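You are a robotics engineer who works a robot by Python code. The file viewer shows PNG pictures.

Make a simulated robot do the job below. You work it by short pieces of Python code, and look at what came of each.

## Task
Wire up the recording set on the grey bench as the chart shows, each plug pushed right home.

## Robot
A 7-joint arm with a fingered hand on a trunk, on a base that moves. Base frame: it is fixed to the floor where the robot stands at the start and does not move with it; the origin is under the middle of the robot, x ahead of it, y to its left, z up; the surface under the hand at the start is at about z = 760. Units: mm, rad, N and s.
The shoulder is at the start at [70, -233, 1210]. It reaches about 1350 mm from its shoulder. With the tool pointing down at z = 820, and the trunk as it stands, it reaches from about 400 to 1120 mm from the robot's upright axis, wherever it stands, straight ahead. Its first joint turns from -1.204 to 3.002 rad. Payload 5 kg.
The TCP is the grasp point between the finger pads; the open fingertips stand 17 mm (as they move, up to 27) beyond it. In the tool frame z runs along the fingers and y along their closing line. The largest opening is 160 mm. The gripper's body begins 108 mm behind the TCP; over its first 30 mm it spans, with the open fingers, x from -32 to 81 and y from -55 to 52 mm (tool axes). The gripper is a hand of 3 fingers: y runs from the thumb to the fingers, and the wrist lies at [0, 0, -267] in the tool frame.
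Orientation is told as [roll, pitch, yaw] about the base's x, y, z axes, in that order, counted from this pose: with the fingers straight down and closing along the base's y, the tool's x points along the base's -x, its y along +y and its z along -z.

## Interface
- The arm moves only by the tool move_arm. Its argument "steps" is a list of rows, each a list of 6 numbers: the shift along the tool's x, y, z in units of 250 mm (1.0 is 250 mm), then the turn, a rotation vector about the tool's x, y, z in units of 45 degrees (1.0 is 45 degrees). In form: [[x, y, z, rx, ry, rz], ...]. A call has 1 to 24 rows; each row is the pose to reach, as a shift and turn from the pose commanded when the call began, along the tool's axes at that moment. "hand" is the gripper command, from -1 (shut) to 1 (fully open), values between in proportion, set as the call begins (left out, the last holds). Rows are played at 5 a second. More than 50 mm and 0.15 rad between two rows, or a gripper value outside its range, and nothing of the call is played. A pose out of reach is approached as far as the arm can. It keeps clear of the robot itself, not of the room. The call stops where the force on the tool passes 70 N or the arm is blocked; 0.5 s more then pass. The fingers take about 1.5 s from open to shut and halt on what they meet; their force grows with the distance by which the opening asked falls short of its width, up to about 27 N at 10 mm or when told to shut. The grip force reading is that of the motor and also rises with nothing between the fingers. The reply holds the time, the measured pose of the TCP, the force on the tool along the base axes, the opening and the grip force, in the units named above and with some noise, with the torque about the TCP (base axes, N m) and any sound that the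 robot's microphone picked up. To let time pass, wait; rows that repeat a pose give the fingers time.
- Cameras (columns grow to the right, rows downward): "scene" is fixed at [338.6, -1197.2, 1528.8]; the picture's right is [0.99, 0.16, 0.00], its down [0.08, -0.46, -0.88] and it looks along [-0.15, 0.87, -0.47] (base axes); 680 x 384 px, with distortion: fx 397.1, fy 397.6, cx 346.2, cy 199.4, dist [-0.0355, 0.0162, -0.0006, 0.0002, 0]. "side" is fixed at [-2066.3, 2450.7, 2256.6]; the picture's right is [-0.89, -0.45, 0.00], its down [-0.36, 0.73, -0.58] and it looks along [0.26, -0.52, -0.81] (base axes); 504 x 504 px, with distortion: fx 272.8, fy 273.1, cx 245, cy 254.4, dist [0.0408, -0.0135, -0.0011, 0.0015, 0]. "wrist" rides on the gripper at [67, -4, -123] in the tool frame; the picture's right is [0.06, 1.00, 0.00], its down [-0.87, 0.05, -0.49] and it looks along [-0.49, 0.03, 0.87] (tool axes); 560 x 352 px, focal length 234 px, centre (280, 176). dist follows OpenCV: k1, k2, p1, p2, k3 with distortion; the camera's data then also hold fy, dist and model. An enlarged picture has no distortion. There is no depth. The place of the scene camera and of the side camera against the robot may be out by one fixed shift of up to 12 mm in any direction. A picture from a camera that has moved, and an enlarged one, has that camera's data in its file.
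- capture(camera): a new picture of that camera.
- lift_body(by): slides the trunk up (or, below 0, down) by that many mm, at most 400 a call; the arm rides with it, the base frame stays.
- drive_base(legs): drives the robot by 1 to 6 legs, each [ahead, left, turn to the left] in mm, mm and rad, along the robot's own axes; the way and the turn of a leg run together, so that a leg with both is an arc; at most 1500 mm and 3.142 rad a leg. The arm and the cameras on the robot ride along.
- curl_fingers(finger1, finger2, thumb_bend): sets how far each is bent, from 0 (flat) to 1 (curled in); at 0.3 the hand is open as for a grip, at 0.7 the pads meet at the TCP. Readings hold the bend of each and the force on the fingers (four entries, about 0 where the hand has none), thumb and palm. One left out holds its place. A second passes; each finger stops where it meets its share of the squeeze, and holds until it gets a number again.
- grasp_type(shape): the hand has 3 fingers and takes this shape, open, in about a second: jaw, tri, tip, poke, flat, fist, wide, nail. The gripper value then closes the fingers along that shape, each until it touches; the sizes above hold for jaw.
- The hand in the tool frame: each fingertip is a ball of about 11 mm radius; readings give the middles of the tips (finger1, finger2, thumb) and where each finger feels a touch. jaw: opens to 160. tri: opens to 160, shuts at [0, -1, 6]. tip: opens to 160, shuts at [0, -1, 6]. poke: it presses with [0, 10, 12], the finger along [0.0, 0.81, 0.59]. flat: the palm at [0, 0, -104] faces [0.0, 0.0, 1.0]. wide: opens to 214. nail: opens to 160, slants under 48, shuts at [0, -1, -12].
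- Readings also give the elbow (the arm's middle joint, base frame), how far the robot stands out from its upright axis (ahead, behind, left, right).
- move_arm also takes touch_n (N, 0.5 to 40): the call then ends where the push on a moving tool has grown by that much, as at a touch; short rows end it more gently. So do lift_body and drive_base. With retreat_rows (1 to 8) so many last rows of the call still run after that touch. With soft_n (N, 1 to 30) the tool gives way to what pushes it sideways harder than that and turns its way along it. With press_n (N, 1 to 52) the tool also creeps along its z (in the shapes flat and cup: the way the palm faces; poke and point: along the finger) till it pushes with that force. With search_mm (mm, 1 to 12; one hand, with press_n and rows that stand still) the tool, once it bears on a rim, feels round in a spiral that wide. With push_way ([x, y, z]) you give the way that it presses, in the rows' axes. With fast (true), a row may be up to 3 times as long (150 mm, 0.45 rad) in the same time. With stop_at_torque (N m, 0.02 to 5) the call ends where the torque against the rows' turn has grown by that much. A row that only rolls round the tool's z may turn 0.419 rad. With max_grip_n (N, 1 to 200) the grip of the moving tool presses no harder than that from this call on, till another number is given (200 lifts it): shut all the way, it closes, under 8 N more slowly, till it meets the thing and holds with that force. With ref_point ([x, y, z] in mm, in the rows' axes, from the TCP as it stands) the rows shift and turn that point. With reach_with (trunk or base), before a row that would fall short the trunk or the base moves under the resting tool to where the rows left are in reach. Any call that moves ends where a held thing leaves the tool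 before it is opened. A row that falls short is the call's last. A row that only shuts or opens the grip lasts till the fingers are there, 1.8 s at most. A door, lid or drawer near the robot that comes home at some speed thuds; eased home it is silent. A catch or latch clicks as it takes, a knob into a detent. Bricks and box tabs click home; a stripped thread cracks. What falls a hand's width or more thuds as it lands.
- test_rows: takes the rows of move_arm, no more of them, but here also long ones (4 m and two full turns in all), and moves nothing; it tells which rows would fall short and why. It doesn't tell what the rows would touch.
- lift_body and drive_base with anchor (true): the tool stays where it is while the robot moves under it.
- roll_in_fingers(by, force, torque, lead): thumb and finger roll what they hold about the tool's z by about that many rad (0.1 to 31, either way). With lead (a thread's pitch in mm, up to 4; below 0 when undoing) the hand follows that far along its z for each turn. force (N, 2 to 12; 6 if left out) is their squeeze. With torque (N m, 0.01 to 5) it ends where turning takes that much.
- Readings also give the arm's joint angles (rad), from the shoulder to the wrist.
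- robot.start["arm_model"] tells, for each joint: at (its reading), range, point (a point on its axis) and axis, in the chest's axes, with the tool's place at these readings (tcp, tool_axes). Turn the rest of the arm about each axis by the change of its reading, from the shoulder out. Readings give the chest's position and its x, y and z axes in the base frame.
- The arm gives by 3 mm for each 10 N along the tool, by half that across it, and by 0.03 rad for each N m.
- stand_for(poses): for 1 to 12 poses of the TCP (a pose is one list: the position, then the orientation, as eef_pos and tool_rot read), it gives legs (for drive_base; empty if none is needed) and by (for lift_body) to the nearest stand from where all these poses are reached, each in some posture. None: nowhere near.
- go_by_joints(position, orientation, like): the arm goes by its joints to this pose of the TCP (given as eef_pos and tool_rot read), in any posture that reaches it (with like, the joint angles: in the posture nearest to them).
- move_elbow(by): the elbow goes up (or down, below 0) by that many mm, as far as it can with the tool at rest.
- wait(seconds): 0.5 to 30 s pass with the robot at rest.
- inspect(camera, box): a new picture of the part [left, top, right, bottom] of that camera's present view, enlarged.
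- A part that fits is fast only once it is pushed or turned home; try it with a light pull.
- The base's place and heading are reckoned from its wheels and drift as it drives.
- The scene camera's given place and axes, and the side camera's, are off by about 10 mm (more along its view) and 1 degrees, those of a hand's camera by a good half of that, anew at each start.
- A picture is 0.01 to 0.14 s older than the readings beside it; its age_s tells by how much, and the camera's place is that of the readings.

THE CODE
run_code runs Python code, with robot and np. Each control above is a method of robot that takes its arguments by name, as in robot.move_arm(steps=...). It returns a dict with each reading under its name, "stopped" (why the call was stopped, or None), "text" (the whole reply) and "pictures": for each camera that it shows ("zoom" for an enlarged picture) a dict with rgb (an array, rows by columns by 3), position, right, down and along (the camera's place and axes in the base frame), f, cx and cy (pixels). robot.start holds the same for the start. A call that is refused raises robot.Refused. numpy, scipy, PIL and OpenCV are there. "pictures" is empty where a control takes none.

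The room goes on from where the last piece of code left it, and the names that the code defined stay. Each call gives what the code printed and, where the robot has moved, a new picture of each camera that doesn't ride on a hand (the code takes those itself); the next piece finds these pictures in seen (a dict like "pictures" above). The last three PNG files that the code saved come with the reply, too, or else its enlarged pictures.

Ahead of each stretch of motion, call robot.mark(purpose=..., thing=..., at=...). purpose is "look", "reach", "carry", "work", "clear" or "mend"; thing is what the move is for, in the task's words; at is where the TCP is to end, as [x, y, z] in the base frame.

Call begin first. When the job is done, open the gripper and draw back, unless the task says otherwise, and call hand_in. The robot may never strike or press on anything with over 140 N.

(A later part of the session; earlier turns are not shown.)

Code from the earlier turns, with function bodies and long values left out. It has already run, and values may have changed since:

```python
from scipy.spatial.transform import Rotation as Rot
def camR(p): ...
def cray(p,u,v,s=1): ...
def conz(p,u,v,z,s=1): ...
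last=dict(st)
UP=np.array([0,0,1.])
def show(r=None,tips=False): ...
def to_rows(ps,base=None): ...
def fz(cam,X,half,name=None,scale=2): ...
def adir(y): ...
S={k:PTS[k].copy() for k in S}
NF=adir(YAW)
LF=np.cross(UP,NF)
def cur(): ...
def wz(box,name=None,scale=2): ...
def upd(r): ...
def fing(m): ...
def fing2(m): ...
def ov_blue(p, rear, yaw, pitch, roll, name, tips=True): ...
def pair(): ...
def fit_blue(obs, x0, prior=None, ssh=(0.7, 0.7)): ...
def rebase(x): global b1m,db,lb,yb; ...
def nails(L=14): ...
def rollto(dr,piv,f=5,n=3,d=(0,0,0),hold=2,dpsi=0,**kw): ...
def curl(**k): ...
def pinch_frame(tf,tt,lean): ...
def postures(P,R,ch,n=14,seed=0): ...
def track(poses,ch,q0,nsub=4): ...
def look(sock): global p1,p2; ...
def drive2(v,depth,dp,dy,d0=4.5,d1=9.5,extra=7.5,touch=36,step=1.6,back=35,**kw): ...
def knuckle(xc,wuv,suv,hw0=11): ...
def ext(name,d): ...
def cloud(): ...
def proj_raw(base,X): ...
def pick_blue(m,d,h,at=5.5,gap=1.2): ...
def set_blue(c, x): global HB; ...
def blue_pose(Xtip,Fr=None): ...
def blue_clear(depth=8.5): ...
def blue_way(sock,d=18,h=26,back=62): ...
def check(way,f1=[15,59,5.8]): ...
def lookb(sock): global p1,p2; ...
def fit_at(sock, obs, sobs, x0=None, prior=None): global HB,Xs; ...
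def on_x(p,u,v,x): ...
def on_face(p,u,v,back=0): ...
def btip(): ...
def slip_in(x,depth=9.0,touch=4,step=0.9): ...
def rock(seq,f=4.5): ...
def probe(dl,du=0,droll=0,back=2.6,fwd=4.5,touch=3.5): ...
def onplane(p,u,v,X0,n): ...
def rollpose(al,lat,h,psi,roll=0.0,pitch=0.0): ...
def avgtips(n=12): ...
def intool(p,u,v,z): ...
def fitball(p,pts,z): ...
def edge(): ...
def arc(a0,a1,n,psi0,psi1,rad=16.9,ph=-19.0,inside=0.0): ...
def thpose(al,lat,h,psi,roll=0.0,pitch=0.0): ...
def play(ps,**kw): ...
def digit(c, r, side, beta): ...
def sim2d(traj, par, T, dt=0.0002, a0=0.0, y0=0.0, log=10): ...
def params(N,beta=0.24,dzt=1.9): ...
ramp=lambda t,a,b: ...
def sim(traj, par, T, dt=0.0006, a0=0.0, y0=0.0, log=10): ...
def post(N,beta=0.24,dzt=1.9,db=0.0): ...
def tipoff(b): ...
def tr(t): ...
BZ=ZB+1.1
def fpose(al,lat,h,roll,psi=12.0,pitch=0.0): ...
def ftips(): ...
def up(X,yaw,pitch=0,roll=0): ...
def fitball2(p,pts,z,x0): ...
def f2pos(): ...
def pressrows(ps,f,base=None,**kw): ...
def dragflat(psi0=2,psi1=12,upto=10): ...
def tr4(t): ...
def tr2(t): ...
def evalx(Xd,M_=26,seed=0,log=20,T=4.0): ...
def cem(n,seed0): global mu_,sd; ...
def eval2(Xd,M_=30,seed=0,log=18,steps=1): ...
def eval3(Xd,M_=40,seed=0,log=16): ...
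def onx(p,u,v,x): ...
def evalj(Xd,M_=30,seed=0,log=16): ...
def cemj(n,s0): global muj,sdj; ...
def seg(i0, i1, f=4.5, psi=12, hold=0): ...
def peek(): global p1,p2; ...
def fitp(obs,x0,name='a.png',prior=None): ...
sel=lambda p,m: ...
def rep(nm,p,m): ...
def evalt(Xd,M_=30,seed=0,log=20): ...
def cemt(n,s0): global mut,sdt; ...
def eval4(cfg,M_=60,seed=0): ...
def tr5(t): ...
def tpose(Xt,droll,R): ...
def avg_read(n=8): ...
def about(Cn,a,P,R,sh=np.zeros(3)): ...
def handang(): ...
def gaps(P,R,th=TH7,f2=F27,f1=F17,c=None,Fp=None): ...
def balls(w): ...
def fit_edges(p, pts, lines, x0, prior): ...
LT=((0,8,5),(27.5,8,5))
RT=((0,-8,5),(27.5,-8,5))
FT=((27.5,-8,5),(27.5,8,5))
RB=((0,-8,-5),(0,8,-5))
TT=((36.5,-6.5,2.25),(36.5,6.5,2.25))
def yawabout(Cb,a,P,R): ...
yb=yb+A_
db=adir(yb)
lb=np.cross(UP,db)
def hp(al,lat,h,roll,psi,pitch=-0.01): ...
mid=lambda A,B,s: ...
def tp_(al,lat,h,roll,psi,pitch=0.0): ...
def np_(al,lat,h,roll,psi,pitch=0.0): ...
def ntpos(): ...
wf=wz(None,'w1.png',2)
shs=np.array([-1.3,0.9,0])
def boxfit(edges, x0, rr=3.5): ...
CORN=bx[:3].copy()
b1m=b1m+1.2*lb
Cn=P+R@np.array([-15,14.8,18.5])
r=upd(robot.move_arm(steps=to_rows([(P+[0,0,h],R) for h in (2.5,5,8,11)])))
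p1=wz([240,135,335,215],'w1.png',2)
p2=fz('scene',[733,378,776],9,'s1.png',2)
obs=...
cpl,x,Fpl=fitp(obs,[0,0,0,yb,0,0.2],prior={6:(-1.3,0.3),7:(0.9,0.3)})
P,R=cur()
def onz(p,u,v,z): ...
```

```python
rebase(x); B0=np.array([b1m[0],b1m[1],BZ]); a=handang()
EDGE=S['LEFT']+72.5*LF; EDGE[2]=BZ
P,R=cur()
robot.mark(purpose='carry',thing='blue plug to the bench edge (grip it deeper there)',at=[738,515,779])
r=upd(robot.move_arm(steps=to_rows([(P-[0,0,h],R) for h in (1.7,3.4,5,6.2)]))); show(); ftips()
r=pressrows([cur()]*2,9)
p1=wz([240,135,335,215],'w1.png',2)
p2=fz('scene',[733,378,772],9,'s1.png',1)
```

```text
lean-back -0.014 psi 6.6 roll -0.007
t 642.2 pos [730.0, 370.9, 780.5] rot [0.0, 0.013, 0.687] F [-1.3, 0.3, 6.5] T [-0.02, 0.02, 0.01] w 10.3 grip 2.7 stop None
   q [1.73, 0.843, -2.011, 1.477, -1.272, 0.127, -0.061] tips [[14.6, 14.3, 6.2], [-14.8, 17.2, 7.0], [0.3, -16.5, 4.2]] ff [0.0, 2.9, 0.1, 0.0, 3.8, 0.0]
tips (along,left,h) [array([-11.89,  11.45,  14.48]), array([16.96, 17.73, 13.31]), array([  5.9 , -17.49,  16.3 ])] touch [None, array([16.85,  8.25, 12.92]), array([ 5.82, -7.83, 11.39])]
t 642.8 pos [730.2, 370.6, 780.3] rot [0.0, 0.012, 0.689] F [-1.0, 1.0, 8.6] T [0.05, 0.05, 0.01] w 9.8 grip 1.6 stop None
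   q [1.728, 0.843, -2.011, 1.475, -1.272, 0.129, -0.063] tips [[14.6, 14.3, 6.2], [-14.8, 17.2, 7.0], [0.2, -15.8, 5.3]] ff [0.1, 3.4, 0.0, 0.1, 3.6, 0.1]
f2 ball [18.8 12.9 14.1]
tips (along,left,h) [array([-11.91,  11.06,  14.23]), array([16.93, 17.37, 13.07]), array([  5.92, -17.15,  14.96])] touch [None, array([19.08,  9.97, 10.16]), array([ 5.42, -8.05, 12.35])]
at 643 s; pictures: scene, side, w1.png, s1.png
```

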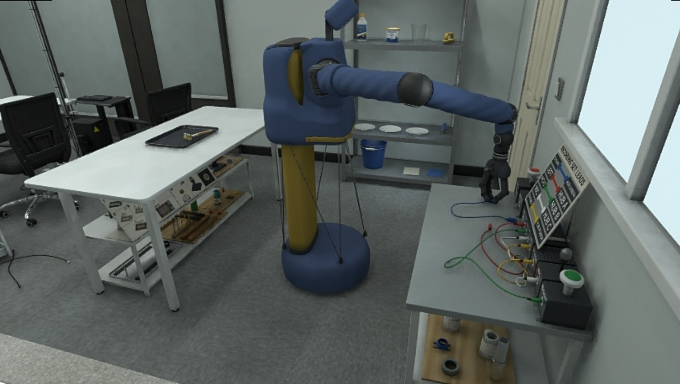

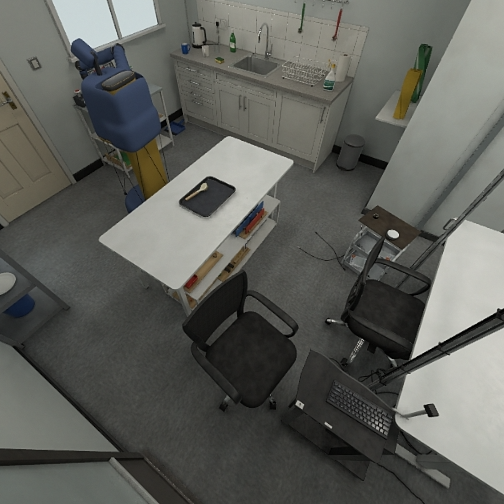

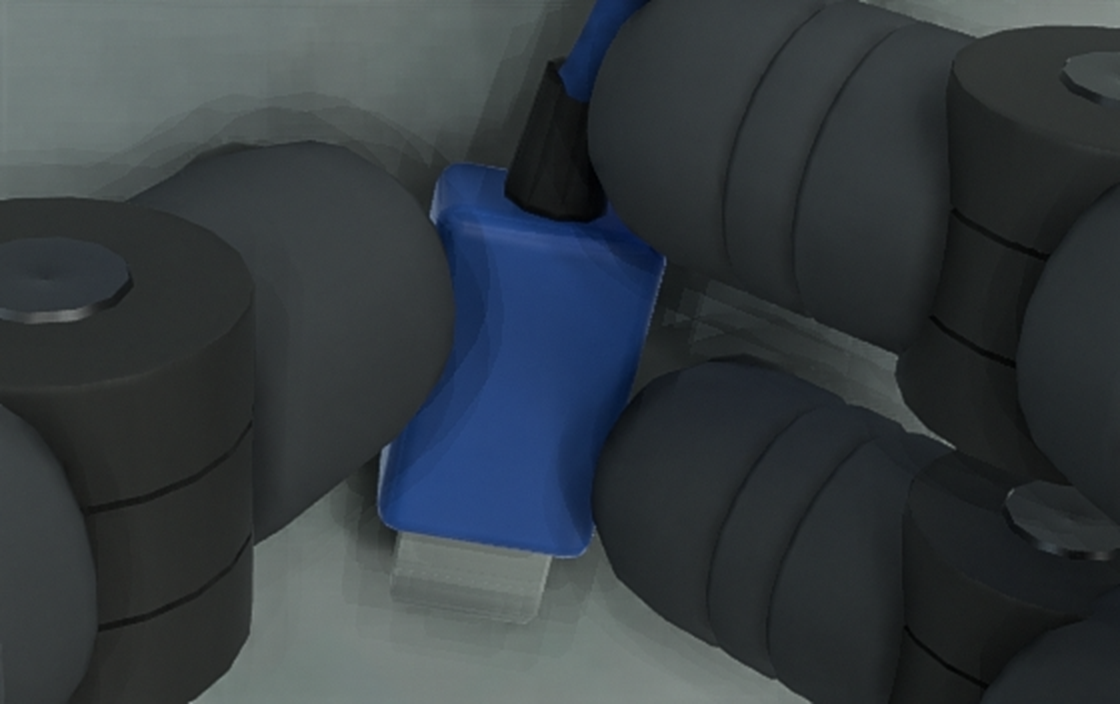

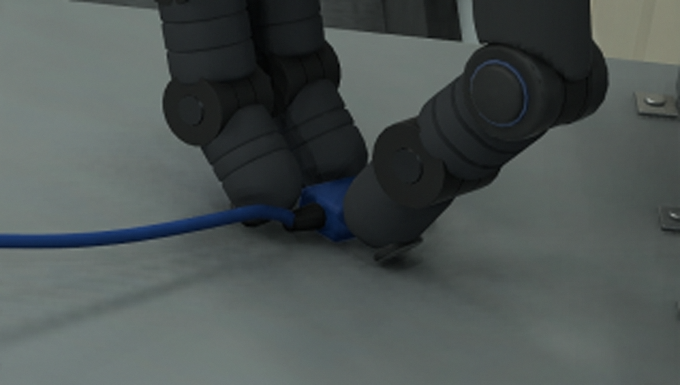

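```python
print(b1m,np.degrees(yb),B0,EDGE)
p1=wz([240,135,335,215],'a.png')
p2=fz('scene',[740,430,770],70,'b.png')
p3=wz(None,'c.png')
handang(); ftips()
print({k:v for k,v in last.items() if k not in('pictures','text')})
```

```text
[728.82 379.82 768.3 ] 32.7209600349399 [728.82 379.82 760.4 ] [848.61 510.02 760.4 ]
lean-back -0.012 psi 6.7 roll -0.001
tips (along,left,h) [array([-11.91,  11.06,  14.23]), array([16.93, 17.37, 13.07]), array([  5.92, -17.15,  14.96])] touch [None, array([19.08,  9.97, 10.16]), array([ 5.42, -8.05, 12.35])]
{'stopped': None, 't': 642.8, 'eef_pos': [730.2, 370.6, 780.3], 'tool_rot': [0.0, 0.012, 0.689], 'wrist_force': [-1.0, 1.0, 8.6], 'mean force': [-1.04, 1.01, 8.05], 'ft_torque': [0.05, 0.05, 0.01], 'width': 9.8, 'gripper_force': 1.6, 'shape': 'jaw', 'bend': [0.68, 0.67, 0.68], 'finger forces': [0.1, 3.4, 0.0, 0.1, 3.6, 0.1], 'fingertips': [[14.6, 14.3, 6.2], [-14.8, 17.2, 7.0], [0.2, -15.8, 5.3]], 'touch': [None, [-16.1, 9.6, 9.9], [-0.4, -6.7, 7.9]], 'joint angles': [1.728, 0.843, -2.011, 1.475, -1.272, 0.129, -0.063], 'elbow': [363.3, 193.4, 1269.3], "joints allow a turn about the tool's z of": [3.142, -2.967], 'trunk travel left (down, up)': [-613.0, 327.0], 'robot x, y, heading': [-101.3, 821.8, -0.005], 'stands out': [899.0, 280.0, 280.0, 732.0], 'chest position': [-97.7, 820.8, 1221.5], 'chest axes': [[1.0, -0.0024, -0.004], [0.0024, 1.0, 0.0045], [0.0039, -0.0045, 1.0]], 'R': array([[-0.77, -0.64, -0.01],
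       [-0.64,  0.77, -0.01],
       [ 0.01, -0.  , -1.  ]]), 'P': array([733.24, 380.96, 780.65]), 'cam': {'position': array([683.6, 324.6, 902.7]), 'right': array([-0.68,  0.73,  0.  ]), 'down': array([0.64, 0.6 , 0.48]), 'along': array([ 0.35,  0.33, -0.88]), 'f': 234.4, 'cx': 280.0, 'cy': 176.0, 'age_s': 0.023, 'rgb': array([[[  9,  11,  17],
        [ 15,  20,  33],
        [ 18,  29,  48],
        ...,
        [133, 144, 140],
        [133, 143, 139],
        [135, 142, 140]],

       [[ 12,  13,  16],
        [  9,  13,  21],
        [  9,  17,  30],
        ...,
        [132, 143, 140],
        [134, 144, 140],
        [133, 142, 138]],

       [[ 14,  15,  15],
        [ 10,  13,  15],
        [  6,  10,  16],
        ...,
        [134, 144, 141],
        [134, 143, 140],
        [134, 143, 139]],

       ...,

       [[ 40,  44,  45],
        [ 41,  45,  45],
        [ 41,  46,  45],
        ...,
        [ 56,  60,  59],
        [ 57,  62,  61],
        [ 59,  64,  64]],

       [[ 41,  45,  47],
        [ 42,  46,  46],
        [ 43,  47,  46],
        ...,
        [ 59,  63,  61],
        [ 58,  61,  60],
        [ 59,  63,  62]],

       [[ 42,  46,  48],
        [ 42,  46,  46],
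        [ 41,  45,  44],
        ...,
        [ 61,  64,  62],
        [ 60,  63,  61],
        [ 59,  64,  63]]], shape=(352, 560, 3), dtype=uint8)}}
at 643 s; pictures: a.png, b.png, c.png
```

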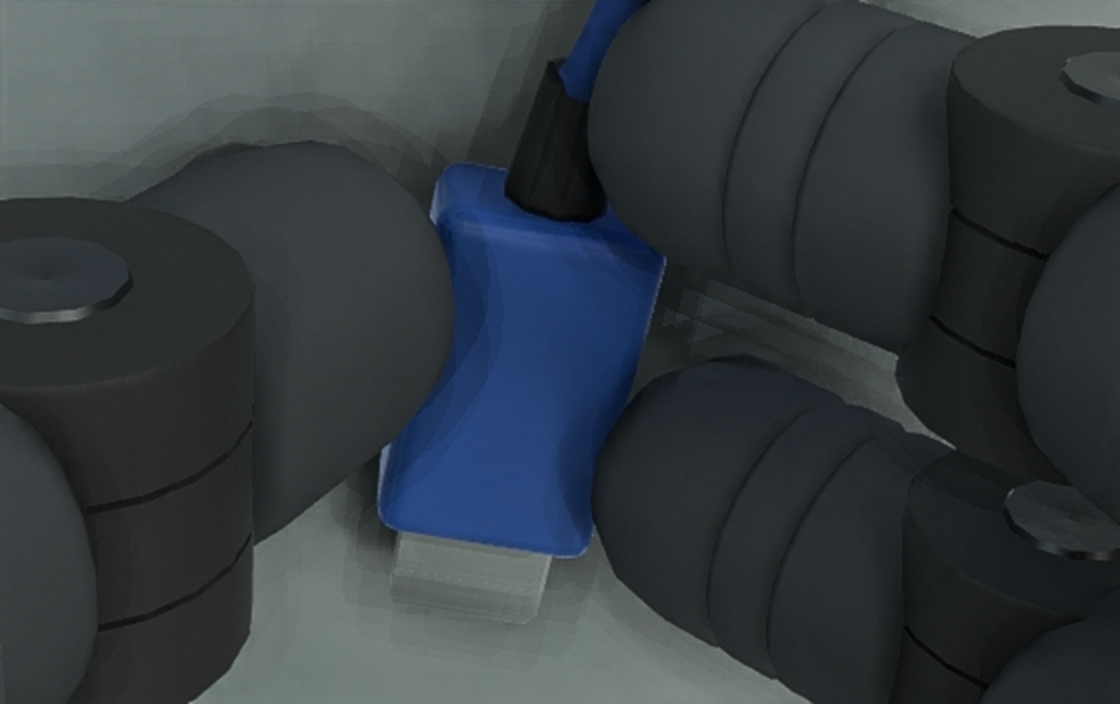

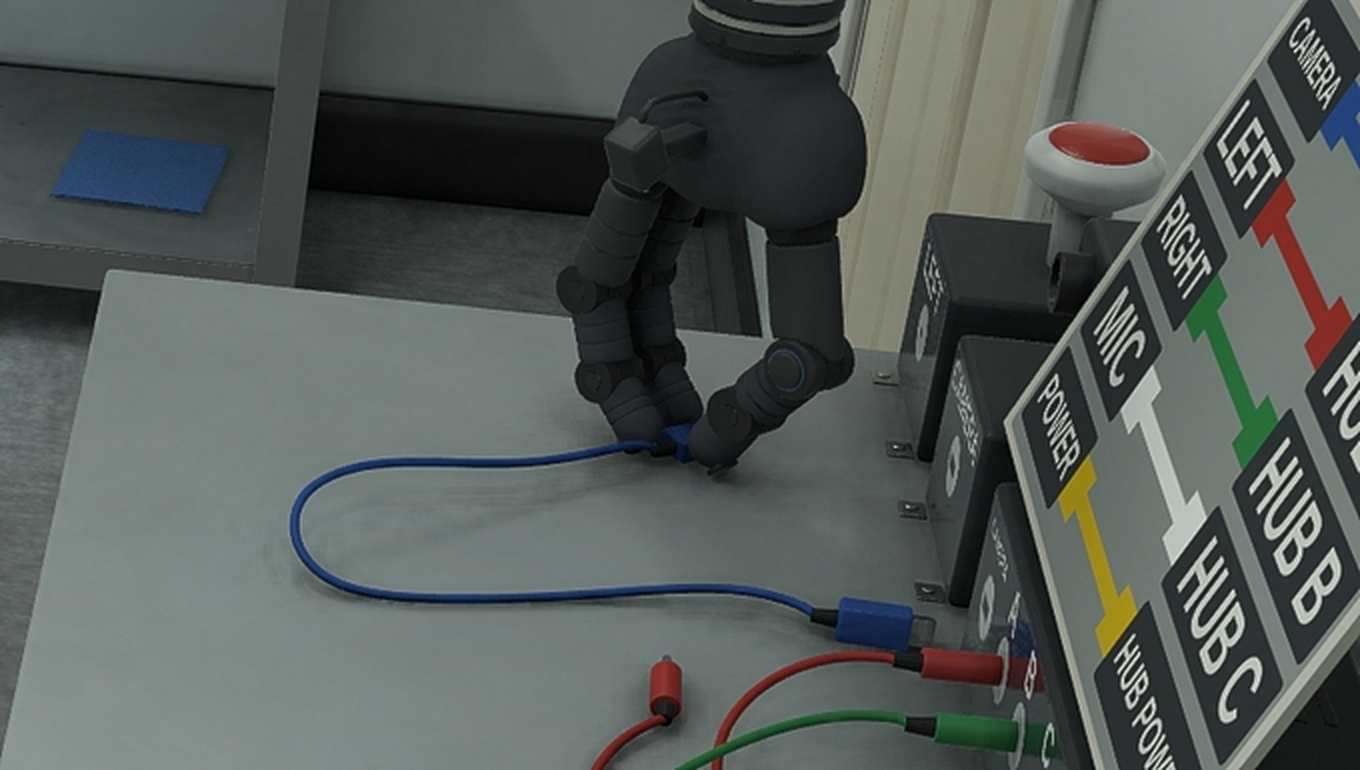

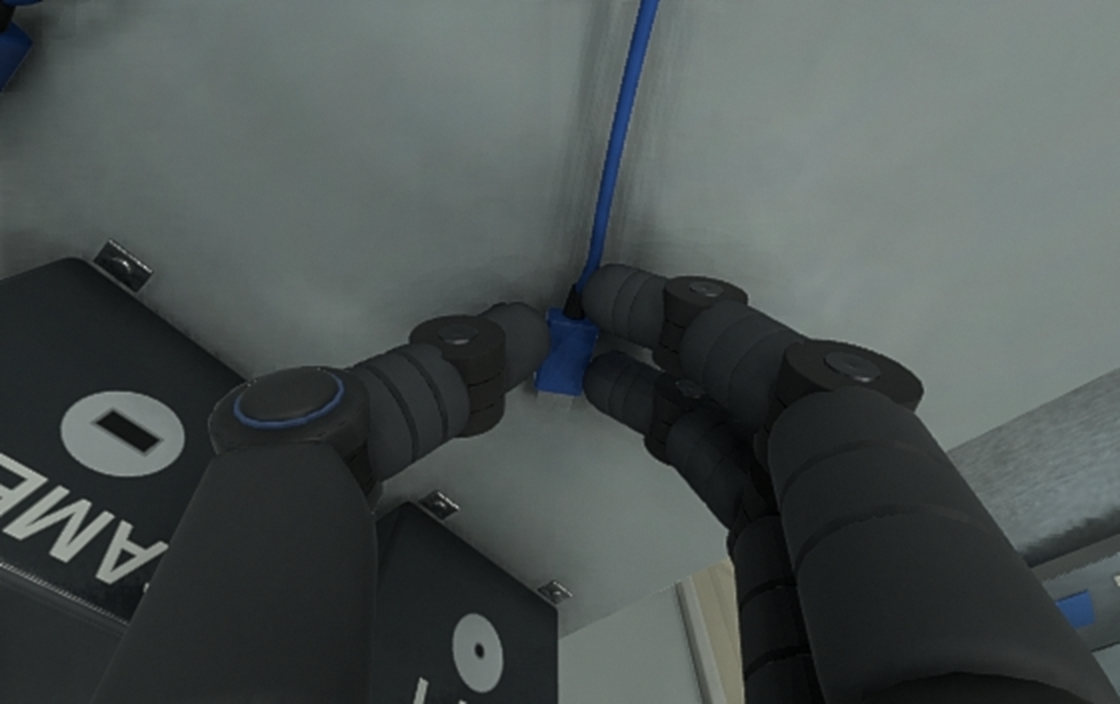

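```python
def slide_ps(rear1,yaw1,step=10):
    P,R=cur(); c0=np.array([b1m[0],b1m[1],0.])+10*db; c1=np.array([rear1[0],rear1[1],0.])+10*adir(yaw1)
    n=max(1,int(np.ceil(max(np.linalg.norm(c1-c0)/step,abs(yaw1-yb)/0.07)))); ps=[]
    for i in range(1,n+1):
        s=i/n; Q=Rot.from_euler('z',(yaw1-yb)*s).as_matrix(); ps.append((c0+(c1-c0)*s+Q@(P-c0),Q@R))
    return ps
def slide(rear1,yaw1,f=7,step=10):
    global b1m,yb,db,lb,B0
    ps=slide_ps(rear1,yaw1,step)
    R=cur()[1]; r=upd(robot.move_arm(steps=to_rows(ps),press_n=f,push_way=[float(v) for v in R.T@-UP]))
    if not r['stopped']:
        b1m=np.array([rear1[0],rear1[1],b1m[2]]); yb=yaw1; db=adir(yb); lb=np.cross(UP,db); B0=np.array([b1m[0],b1m[1],BZ])
    show(); ftips(); handang(); return r
ps=slide_ps([735,508],np.radians(-12))
print(len(ps),robot.test_rows(steps=to_rows(ps))['text'])
robot.mark(purpose='carry',thing='blue plug to the bench edge',at=[735,508,780])
r=slide([728,420],np.radians(18))
p1=wz([240,135,335,215],'a.png')
```

```text
13 every row is in reach
fingertips at the last pose, as now bent (base frame): [[722.0, 510.0, 770.0], [752.0, 510.0, 768.0], [734.0, 479.0, 771.0]]
t 644.1 pos [729.0, 408.8, 779.6] rot [-0.004, 0.012, 0.437] F [-1.0, -2.8, 6.3] T [-0.06, -0.05, -0.05] w 9.8 grip 0.2 stop None
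   q [1.7, 0.817, -1.957, 1.504, -1.299, 0.101, 0.244] tips [[14.6, 15.2, 5.7], [-15.5, 15.6, 6.7], [0.1, -17.4, 5.4]] ff [0.0, 3.0, 0.0, 0.0, 5.3, 0.1]
tips (along,left,h) [array([-12.87,  11.41,  13.54]), array([16.94, 15.5 , 12.17]), array([  5.53, -19.16,  13.79])] touch [None, array([19.02, 10.29,  5.97]), array([  6.45, -10.7 ,  10.14])]
lean-back -0.012 psi 7.1 roll -0.006
at 644 s; pictures: scene, side, a.png
```

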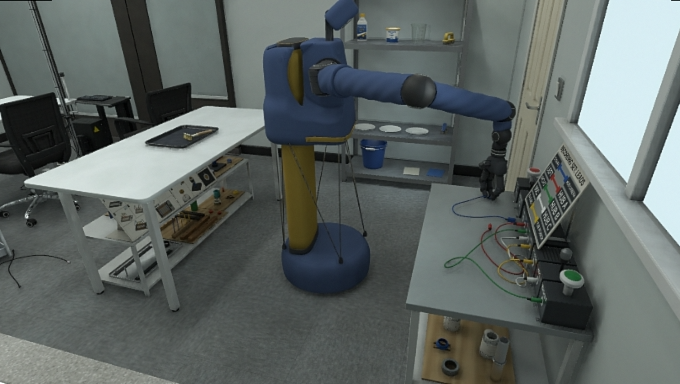

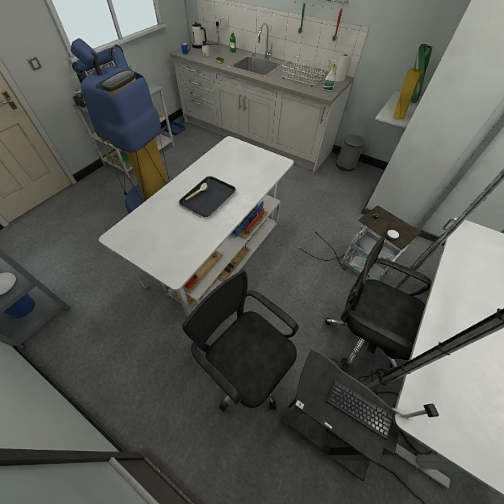

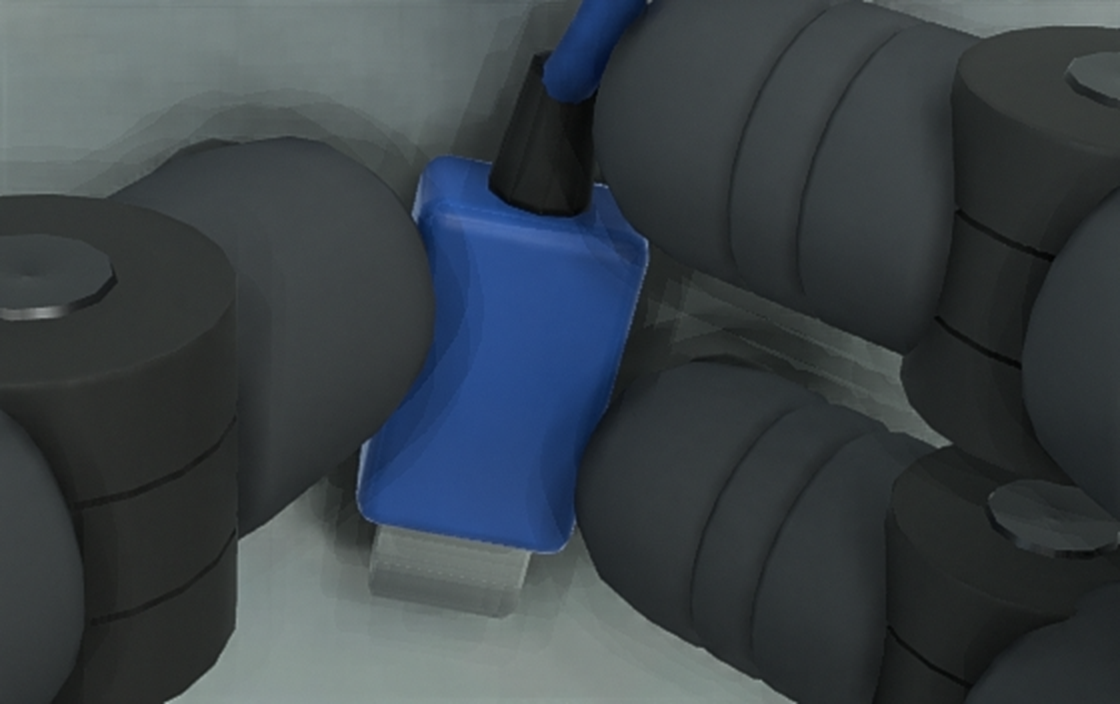

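```python
r=slide([734,500],np.radians(-11),f=6.5,step=11)
p1=wz([240,120,380,220],'a.png')
p2=fz('scene',[740,505,770],30,'b.png')
p3=wz(None,'c.png')
```

```text
t 646.2 pos [733.7, 487.8, 779.9] rot [-0.006, 0.009, -0.072] F [-0.3, -1.4, 5.7] T [-0.1, -0.06, -0.04] w 9.8 grip 0.3 stop None
   q [1.639, 0.742, -1.854, 1.52, -1.347, 0.061, 0.848] tips [[14.6, 15.2, 5.7], [-14.6, 15.6, 7.2], [0.1, -17.4, 5.4]] ff [0.1, 3.2, 0.0, 0.0, 5.8, 0.0]
tips (along,left,h) [array([-13.2 ,  12.11,  14.13]), array([15.72, 16.  , 12.32]), array([  5.11, -18.51,  14.44])] touch [None, array([18.94,  9.72,  6.73]), array([  5.63, -12.32,  10.8 ])]
lean-back -0.010 psi 6.9 roll -0.006
at 646 s; pictures: scene, side, a.png, b.png, c.png
```

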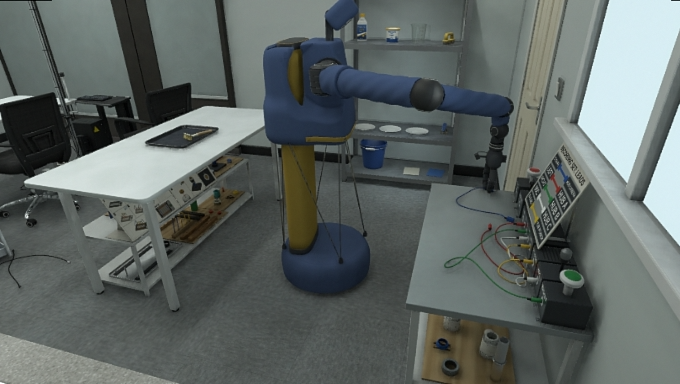

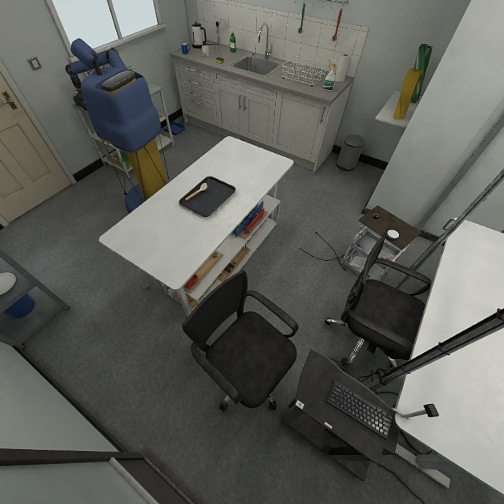

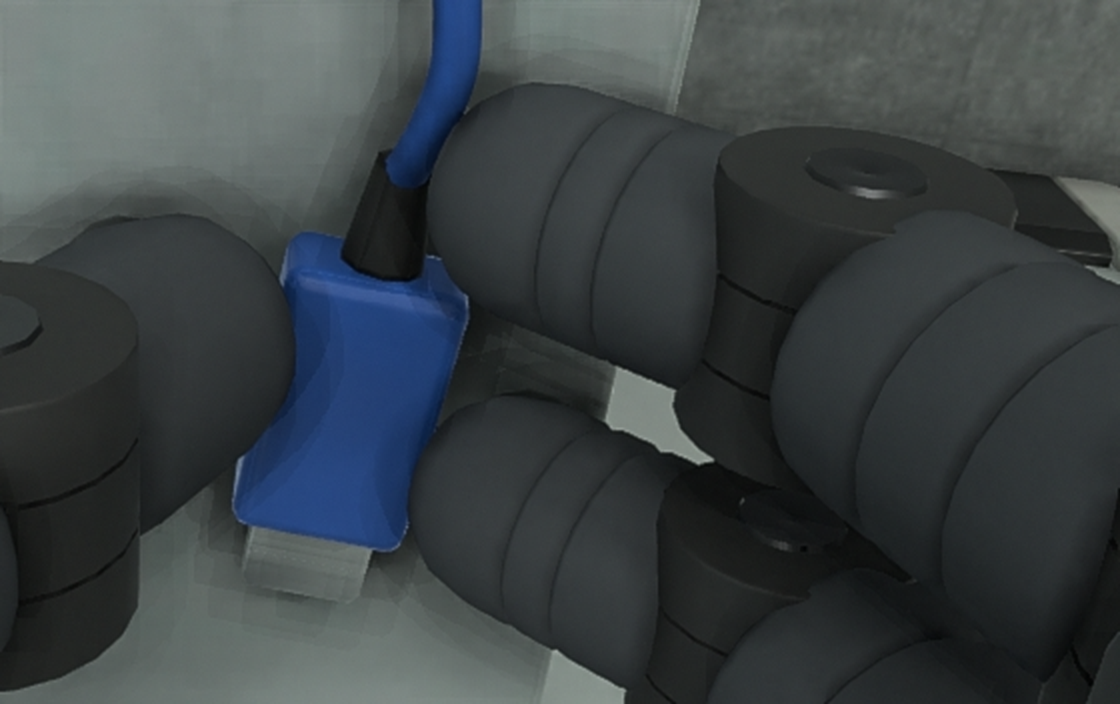

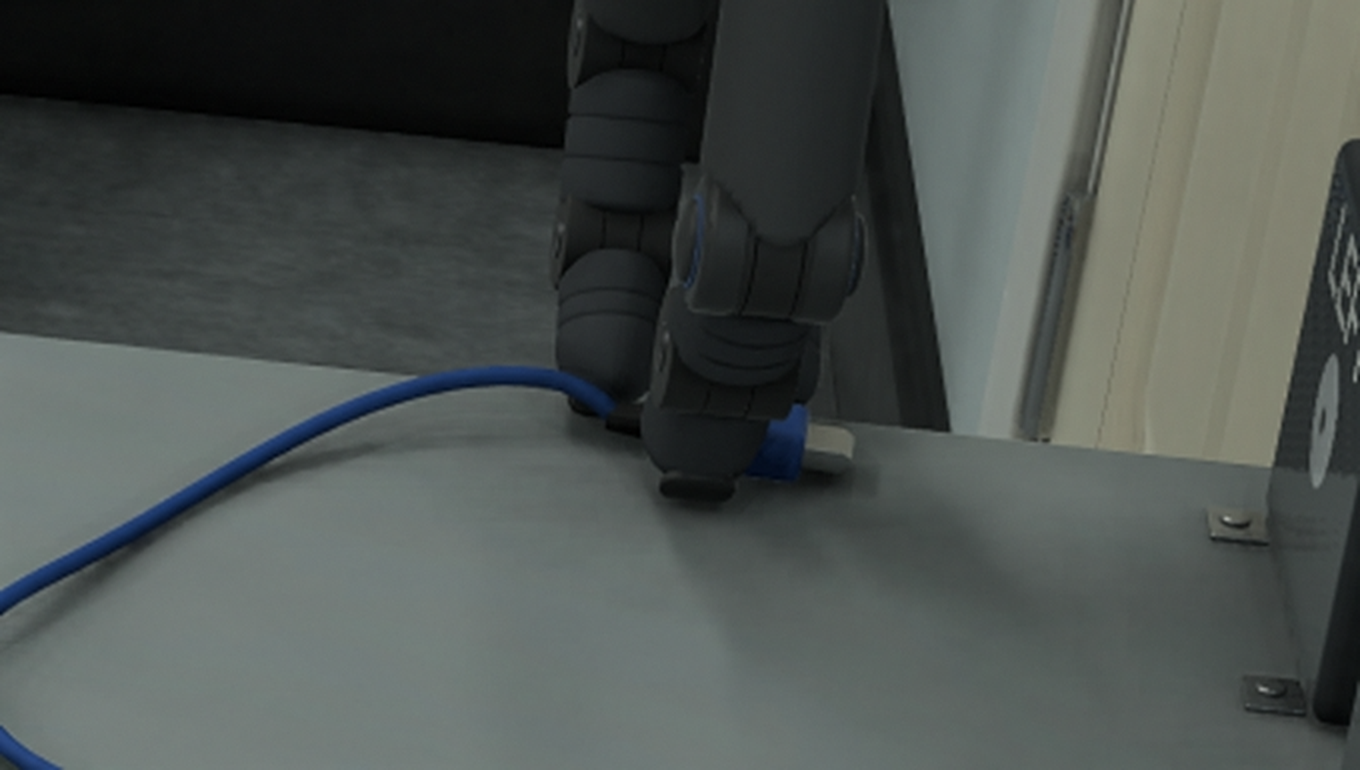

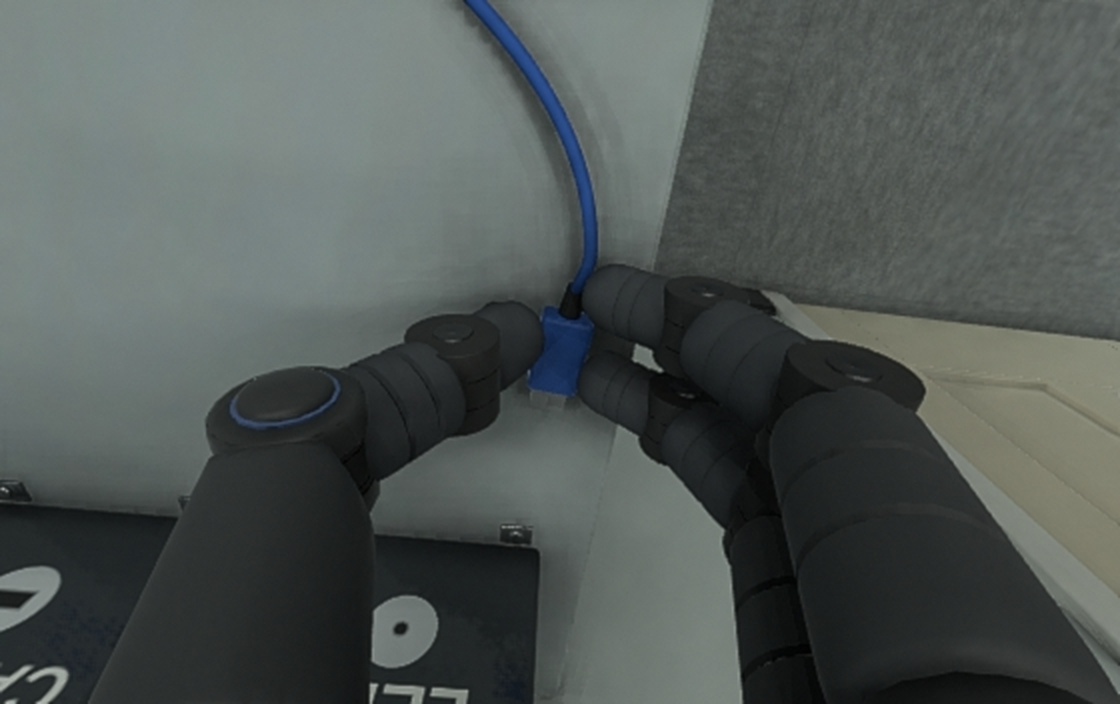

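```python
print(LT,RT,FT,RB,TT)
Es=np.array([conz(p1,u,v,BZ,2) for u,v in [(697,0),(678,108),(615,368),(608,420),(553,650),(541,703)]])
print(Es, [(e-EDGE)@LF for e in Es])
c,x,Fp=fit_edges(p1,[],[(464,325,*LT),(440,418,*LT),(408,525,*LT),(250,526,*FT),(390,550,*FT),(236,490,*RB),(283,270,*RB),(260,593,*TT),(340,602,*TT)],[0,0,-3,yb,0,0],{2:(-3,.5),4:(0,.03),5:(0,0.06)})
for q in [(0,8,-5),(17,8,-5),(27.5,8,-5),(0,-8,-5),(27.5,-8,-5)]: print(q,((c+Fp@np.array(q,float))-Es[2])@LF)
```

```text
((0, 8, 5), (27.5, 8, 5)) ((0, -8, 5), (27.5, -8, 5)) ((27.5, -8, 5), (27.5, 8, 5)) ((0, -8, -5), (0, 8, -5)) ((36.5, -6.5, 2.25), (36.5, 6.5, 2.25))
[[709.79 527.49 760.4 ]
 [719.68 526.7  760.4 ]
 [746.35 522.86 760.4 ]
 [752.25 522.58 760.4 ]
 [781.   518.57 760.4 ]
 [788.32 517.63 760.4 ]] [np.float64(-0.5134011356961108), np.float64(-0.026968018295287565), np.float64(-0.40202744036936683), np.float64(0.07249778718792968), np.float64(-0.2061953449823364), np.float64(-0.2030371885767176)]
rear [-11.9   4.8  -1.9] yaw,pitch,roll [-14.6  17.  -70.9] res [  1.3  -1.5  -3.9 -20.9   8.7  13.   -7.3  -7.2   9.1   2.3   9.9 -20.6]
(0, 8, -5) -20.48550029778446
(17, 8, -5) -22.51977107417845
(27.5, 8, -5) -23.776232436068806
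(0, -8, -5) -26.233016349454005
(27.5, -8, -5) -29.523748487738356
at 646 s; pictures: a.png
```

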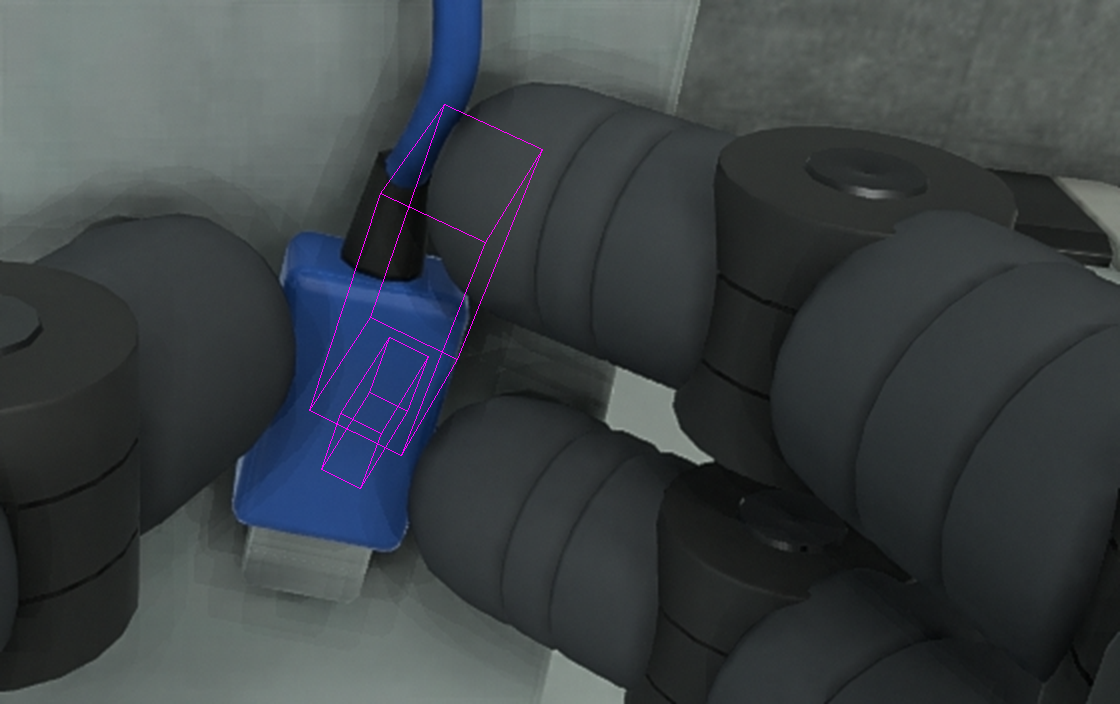

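```python
RBt=((0,-8,-5),(27.5,-8,-5))
c,x,Fp=fit_edges(p1,[],[(464,325,*LT),(440,418,*LT),(408,525,*LT),(250,526,*FT),(390,550,*FT),(240,490,*RT),(305,234,*RB),(340,238,*RB),(435,257,*RB),(283,270,*RBt),(260,593,*TT),(340,602,*TT)],[0,0,-3,yb,0,0],{2:(-3,.5),4:(0,.03),5:(0,0.06)})
for q in [(0,8,-5),(17,8,-5),(27.5,8,-5),(0,-8,-5),(27.5,-8,-5)]: print(q,((c+Fp@np.array(q,float))-Es[2])@LF)
```

```text
rear [-0.8 -0.6 -3. ] yaw,pitch,roll [-13.    0.3  -1.8] res [-0.2 -0.8 -0.5 -0.6 -0.5  1.1  0.6  0.   0.2  0.4  0.6 -0.3  0.   0.2 -0.5]
(0, 8, -5) -17.046943747766324
(17, 8, -5) -18.711595004314
(27.5, 8, -5) -19.73976195688755
(0, -8, -5) -32.96212337190024
(27.5, -8, -5) -35.65494158102147
at 646 s; pictures: a.png
```

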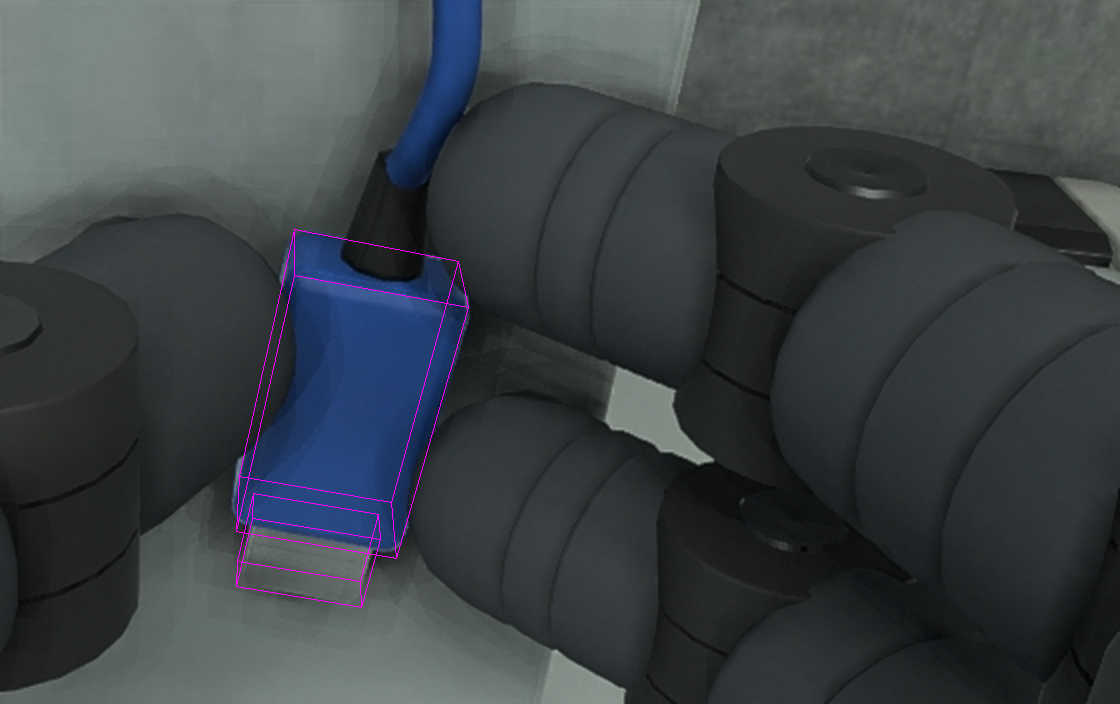

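```python
rebase(x); B0=np.array([b1m[0],b1m[1],BZ]); E0=Es[2].copy()
y1=np.radians(-15); r1_=b1m.copy()
off=((r1_+17*adir(y1)+8*np.cross(UP,adir(y1)))-E0)@LF; r1_=r1_+(1.0-off)*LF; print(off,r1_)
r=slide(r1_[:2],y1,f=6.5,step=4)
p1=wz([240,120,380,220],'a.png')
p2=fz('scene',[740,515,770],30,'b.png')
```

```text
-19.1718811275284 [735.71 519.53 768.3 ]
t 647.5 pos [737.8, 506.1, 778.6] rot [-0.008, 0.011, -0.105] F [-0.2, -2.1, 7.3] T [-0.17, 0.01, -0.02] w 9.8 grip 0.2 stop None
   q [1.632, 0.717, -1.841, 1.518, -1.354, 0.056, 0.906] tips [[14.6, 15.2, 5.7], [-15.0, 15.8, 7.5], [0.1, -17.4, 5.4]] ff [0.0, 1.4, 0.1, 0.0, 7.3, 0.0]
tips (along,left,h) [array([-11.34,  11.54,  13.83]), array([17.79, 16.71, 11.72]), array([  8.06, -18.41,  14.25])] touch [None, array([17.77,  7.8 , 11.4 ]), array([ 11.89, -15.04,   5.58])]
lean-back -0.009 psi 8.9 roll -0.010
at 648 s; pictures: scene, side, a.png, b.png
```

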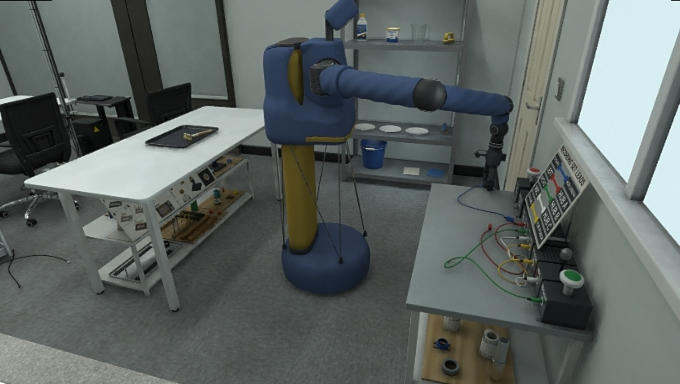

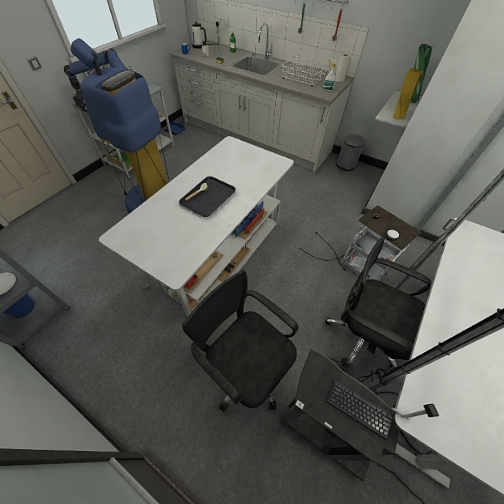

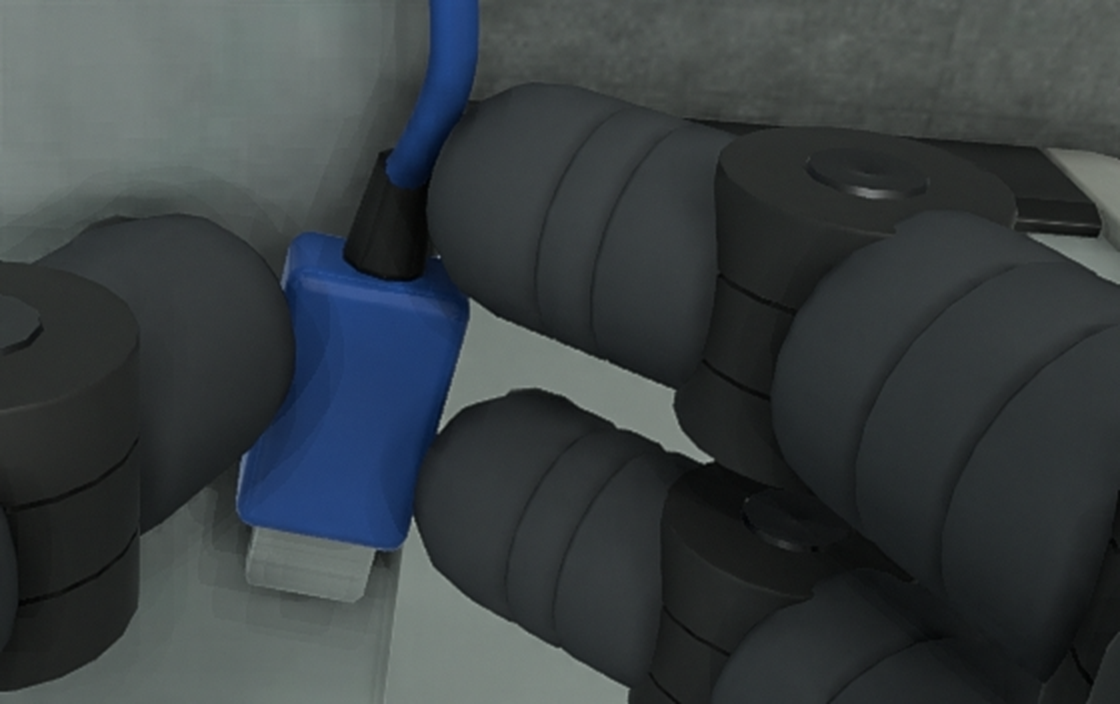

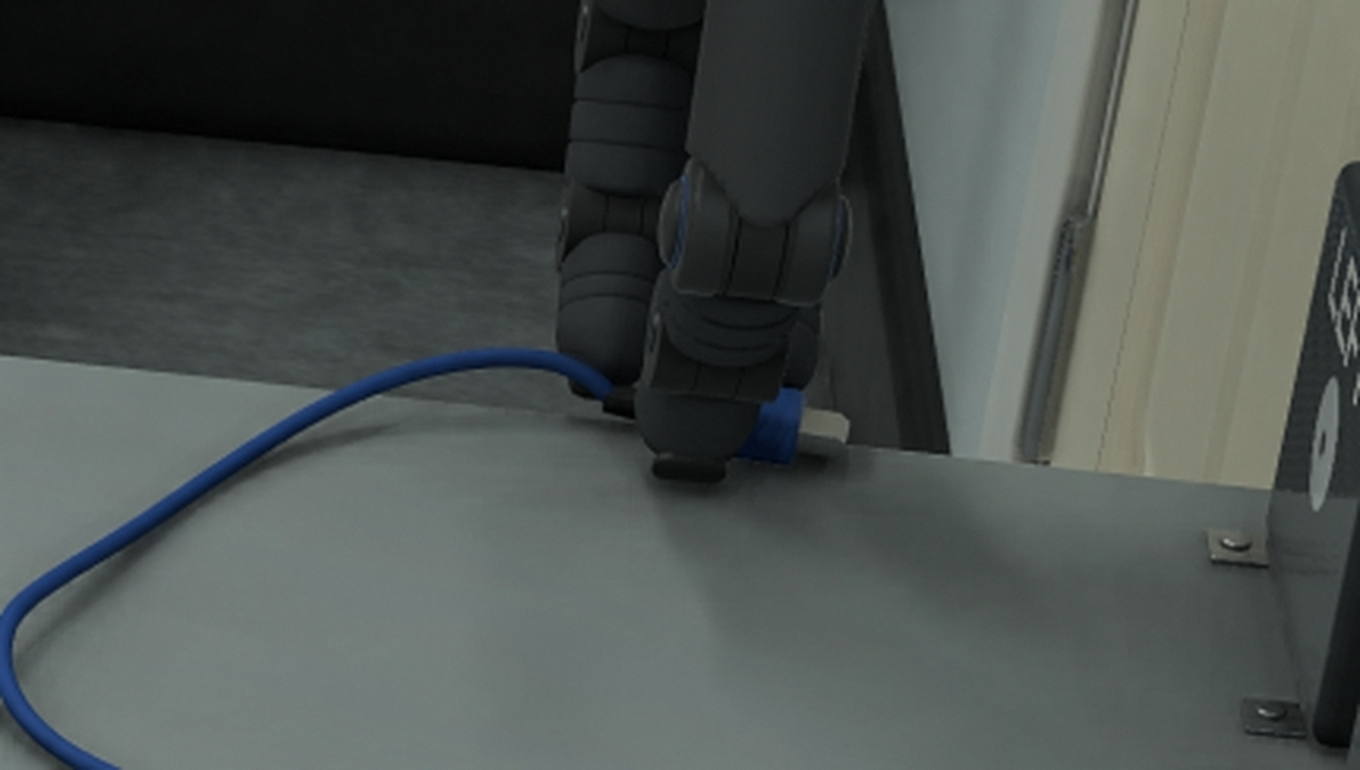

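```python
Es=np.array([conz(p1,u,v,BZ,2) for u,v in [(400,560),(384,703)]]); print([(e-E0)@LF for e in Es])
c,x,Fp=fit_edges(p1,[],[(465,325,*LT),(441,418,*LT),(411,520,*LT),(252,527,*FT),(392,550,*FT),(242,490,*RT),(305,234,*RB),(340,238,*RB),(283,275,*RBt),(260,590,*TT),(345,602,*TT)],[0,0,-3,yb,0,0],{2:(-3,.5),4:(0,.03),5:(0,0.06)})
for q in [(0,8,-5),(17,8,-5),(27.5,8,-5),(0,-8,-5),(27.5,-8,-5)]: print(q,((c+Fp@np.array(q,float))-Es[0])@LF)
rebase(x); B0=np.array([b1m[0],b1m[1],BZ]); ftips()
robot.mark(purpose='reach',thing='blue plug',at=[738,506,775])
P,R=cur(); Cn=P+R@np.array(last['fingertips'][2])
r=pressrows([about(Cn,a,P,R) for a in np.linspace(0,-0.17,7)[1:]],6.5); handang()
p1=wz([240,120,380,220],'a.png')
p2=fz('scene',[740,515,770],30,'b.png')
```

```text
[np.float64(0.01640338281722904), np.float64(0.2109706826391291)]
rear [ 1.4 -0.7 -3. ] yaw,pitch,roll [-14.6   0.7  -1.9] res [-0.2 -0.7 -0.5 -0.4 -0.4  1.1  0.7  0.1  0.4  0.1 -0.2 -0.   0.4 -0.5]
(0, 8, -5) 2.158028160509218
(17, 8, -5) 0.010388188884021564
(27.5, 8, -5) -1.3160953230020955
(0, -8, -5) -13.706202144523944
(27.5, -8, -5) -17.180325628035188
tips (along,left,h) [array([-12.68,  12.36,  13.83]), array([16.48, 17.36, 11.72]), array([  6.53, -17.7 ,  14.25])] touch [None, array([16.41,  8.44, 11.4 ]), array([ 10.38, -14.36,   5.58])]
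t 649.2 pos [737.9, 508.5, 776.4] rot [-0.164, 0.04, -0.109] F [0.2, 0.4, 6.2] T [0.0, 0.03, 0.01] w 9.8 grip 0.8 stop None
   q [1.648, 0.618, -1.89, 1.47, -1.459, 0.019, 0.948] tips [[14.3, 13.6, 4.9], [-15.0, 15.8, 7.5], [0.1, -17.4, 5.4]] ff [0.6, 1.6, 0.0, 0.0, 3.3, 0.0]
f2 ball [16.9 15.2  8. ]
tips (along,left,h) [array([-13.28,  11.96,  10.07]), array([15.31, 17.96,  6.  ]), array([  5.42, -16.27,  14.1 ])] touch [array([-12.89,   4.22,   6.41]), array([14.94,  9.67,  6.5 ]), array([ 4.74, -7.08, 10.82])]
lean-back -0.014 psi 8.7 roll -0.169
at 649 s; pictures: scene, side, a.png, b.png
```

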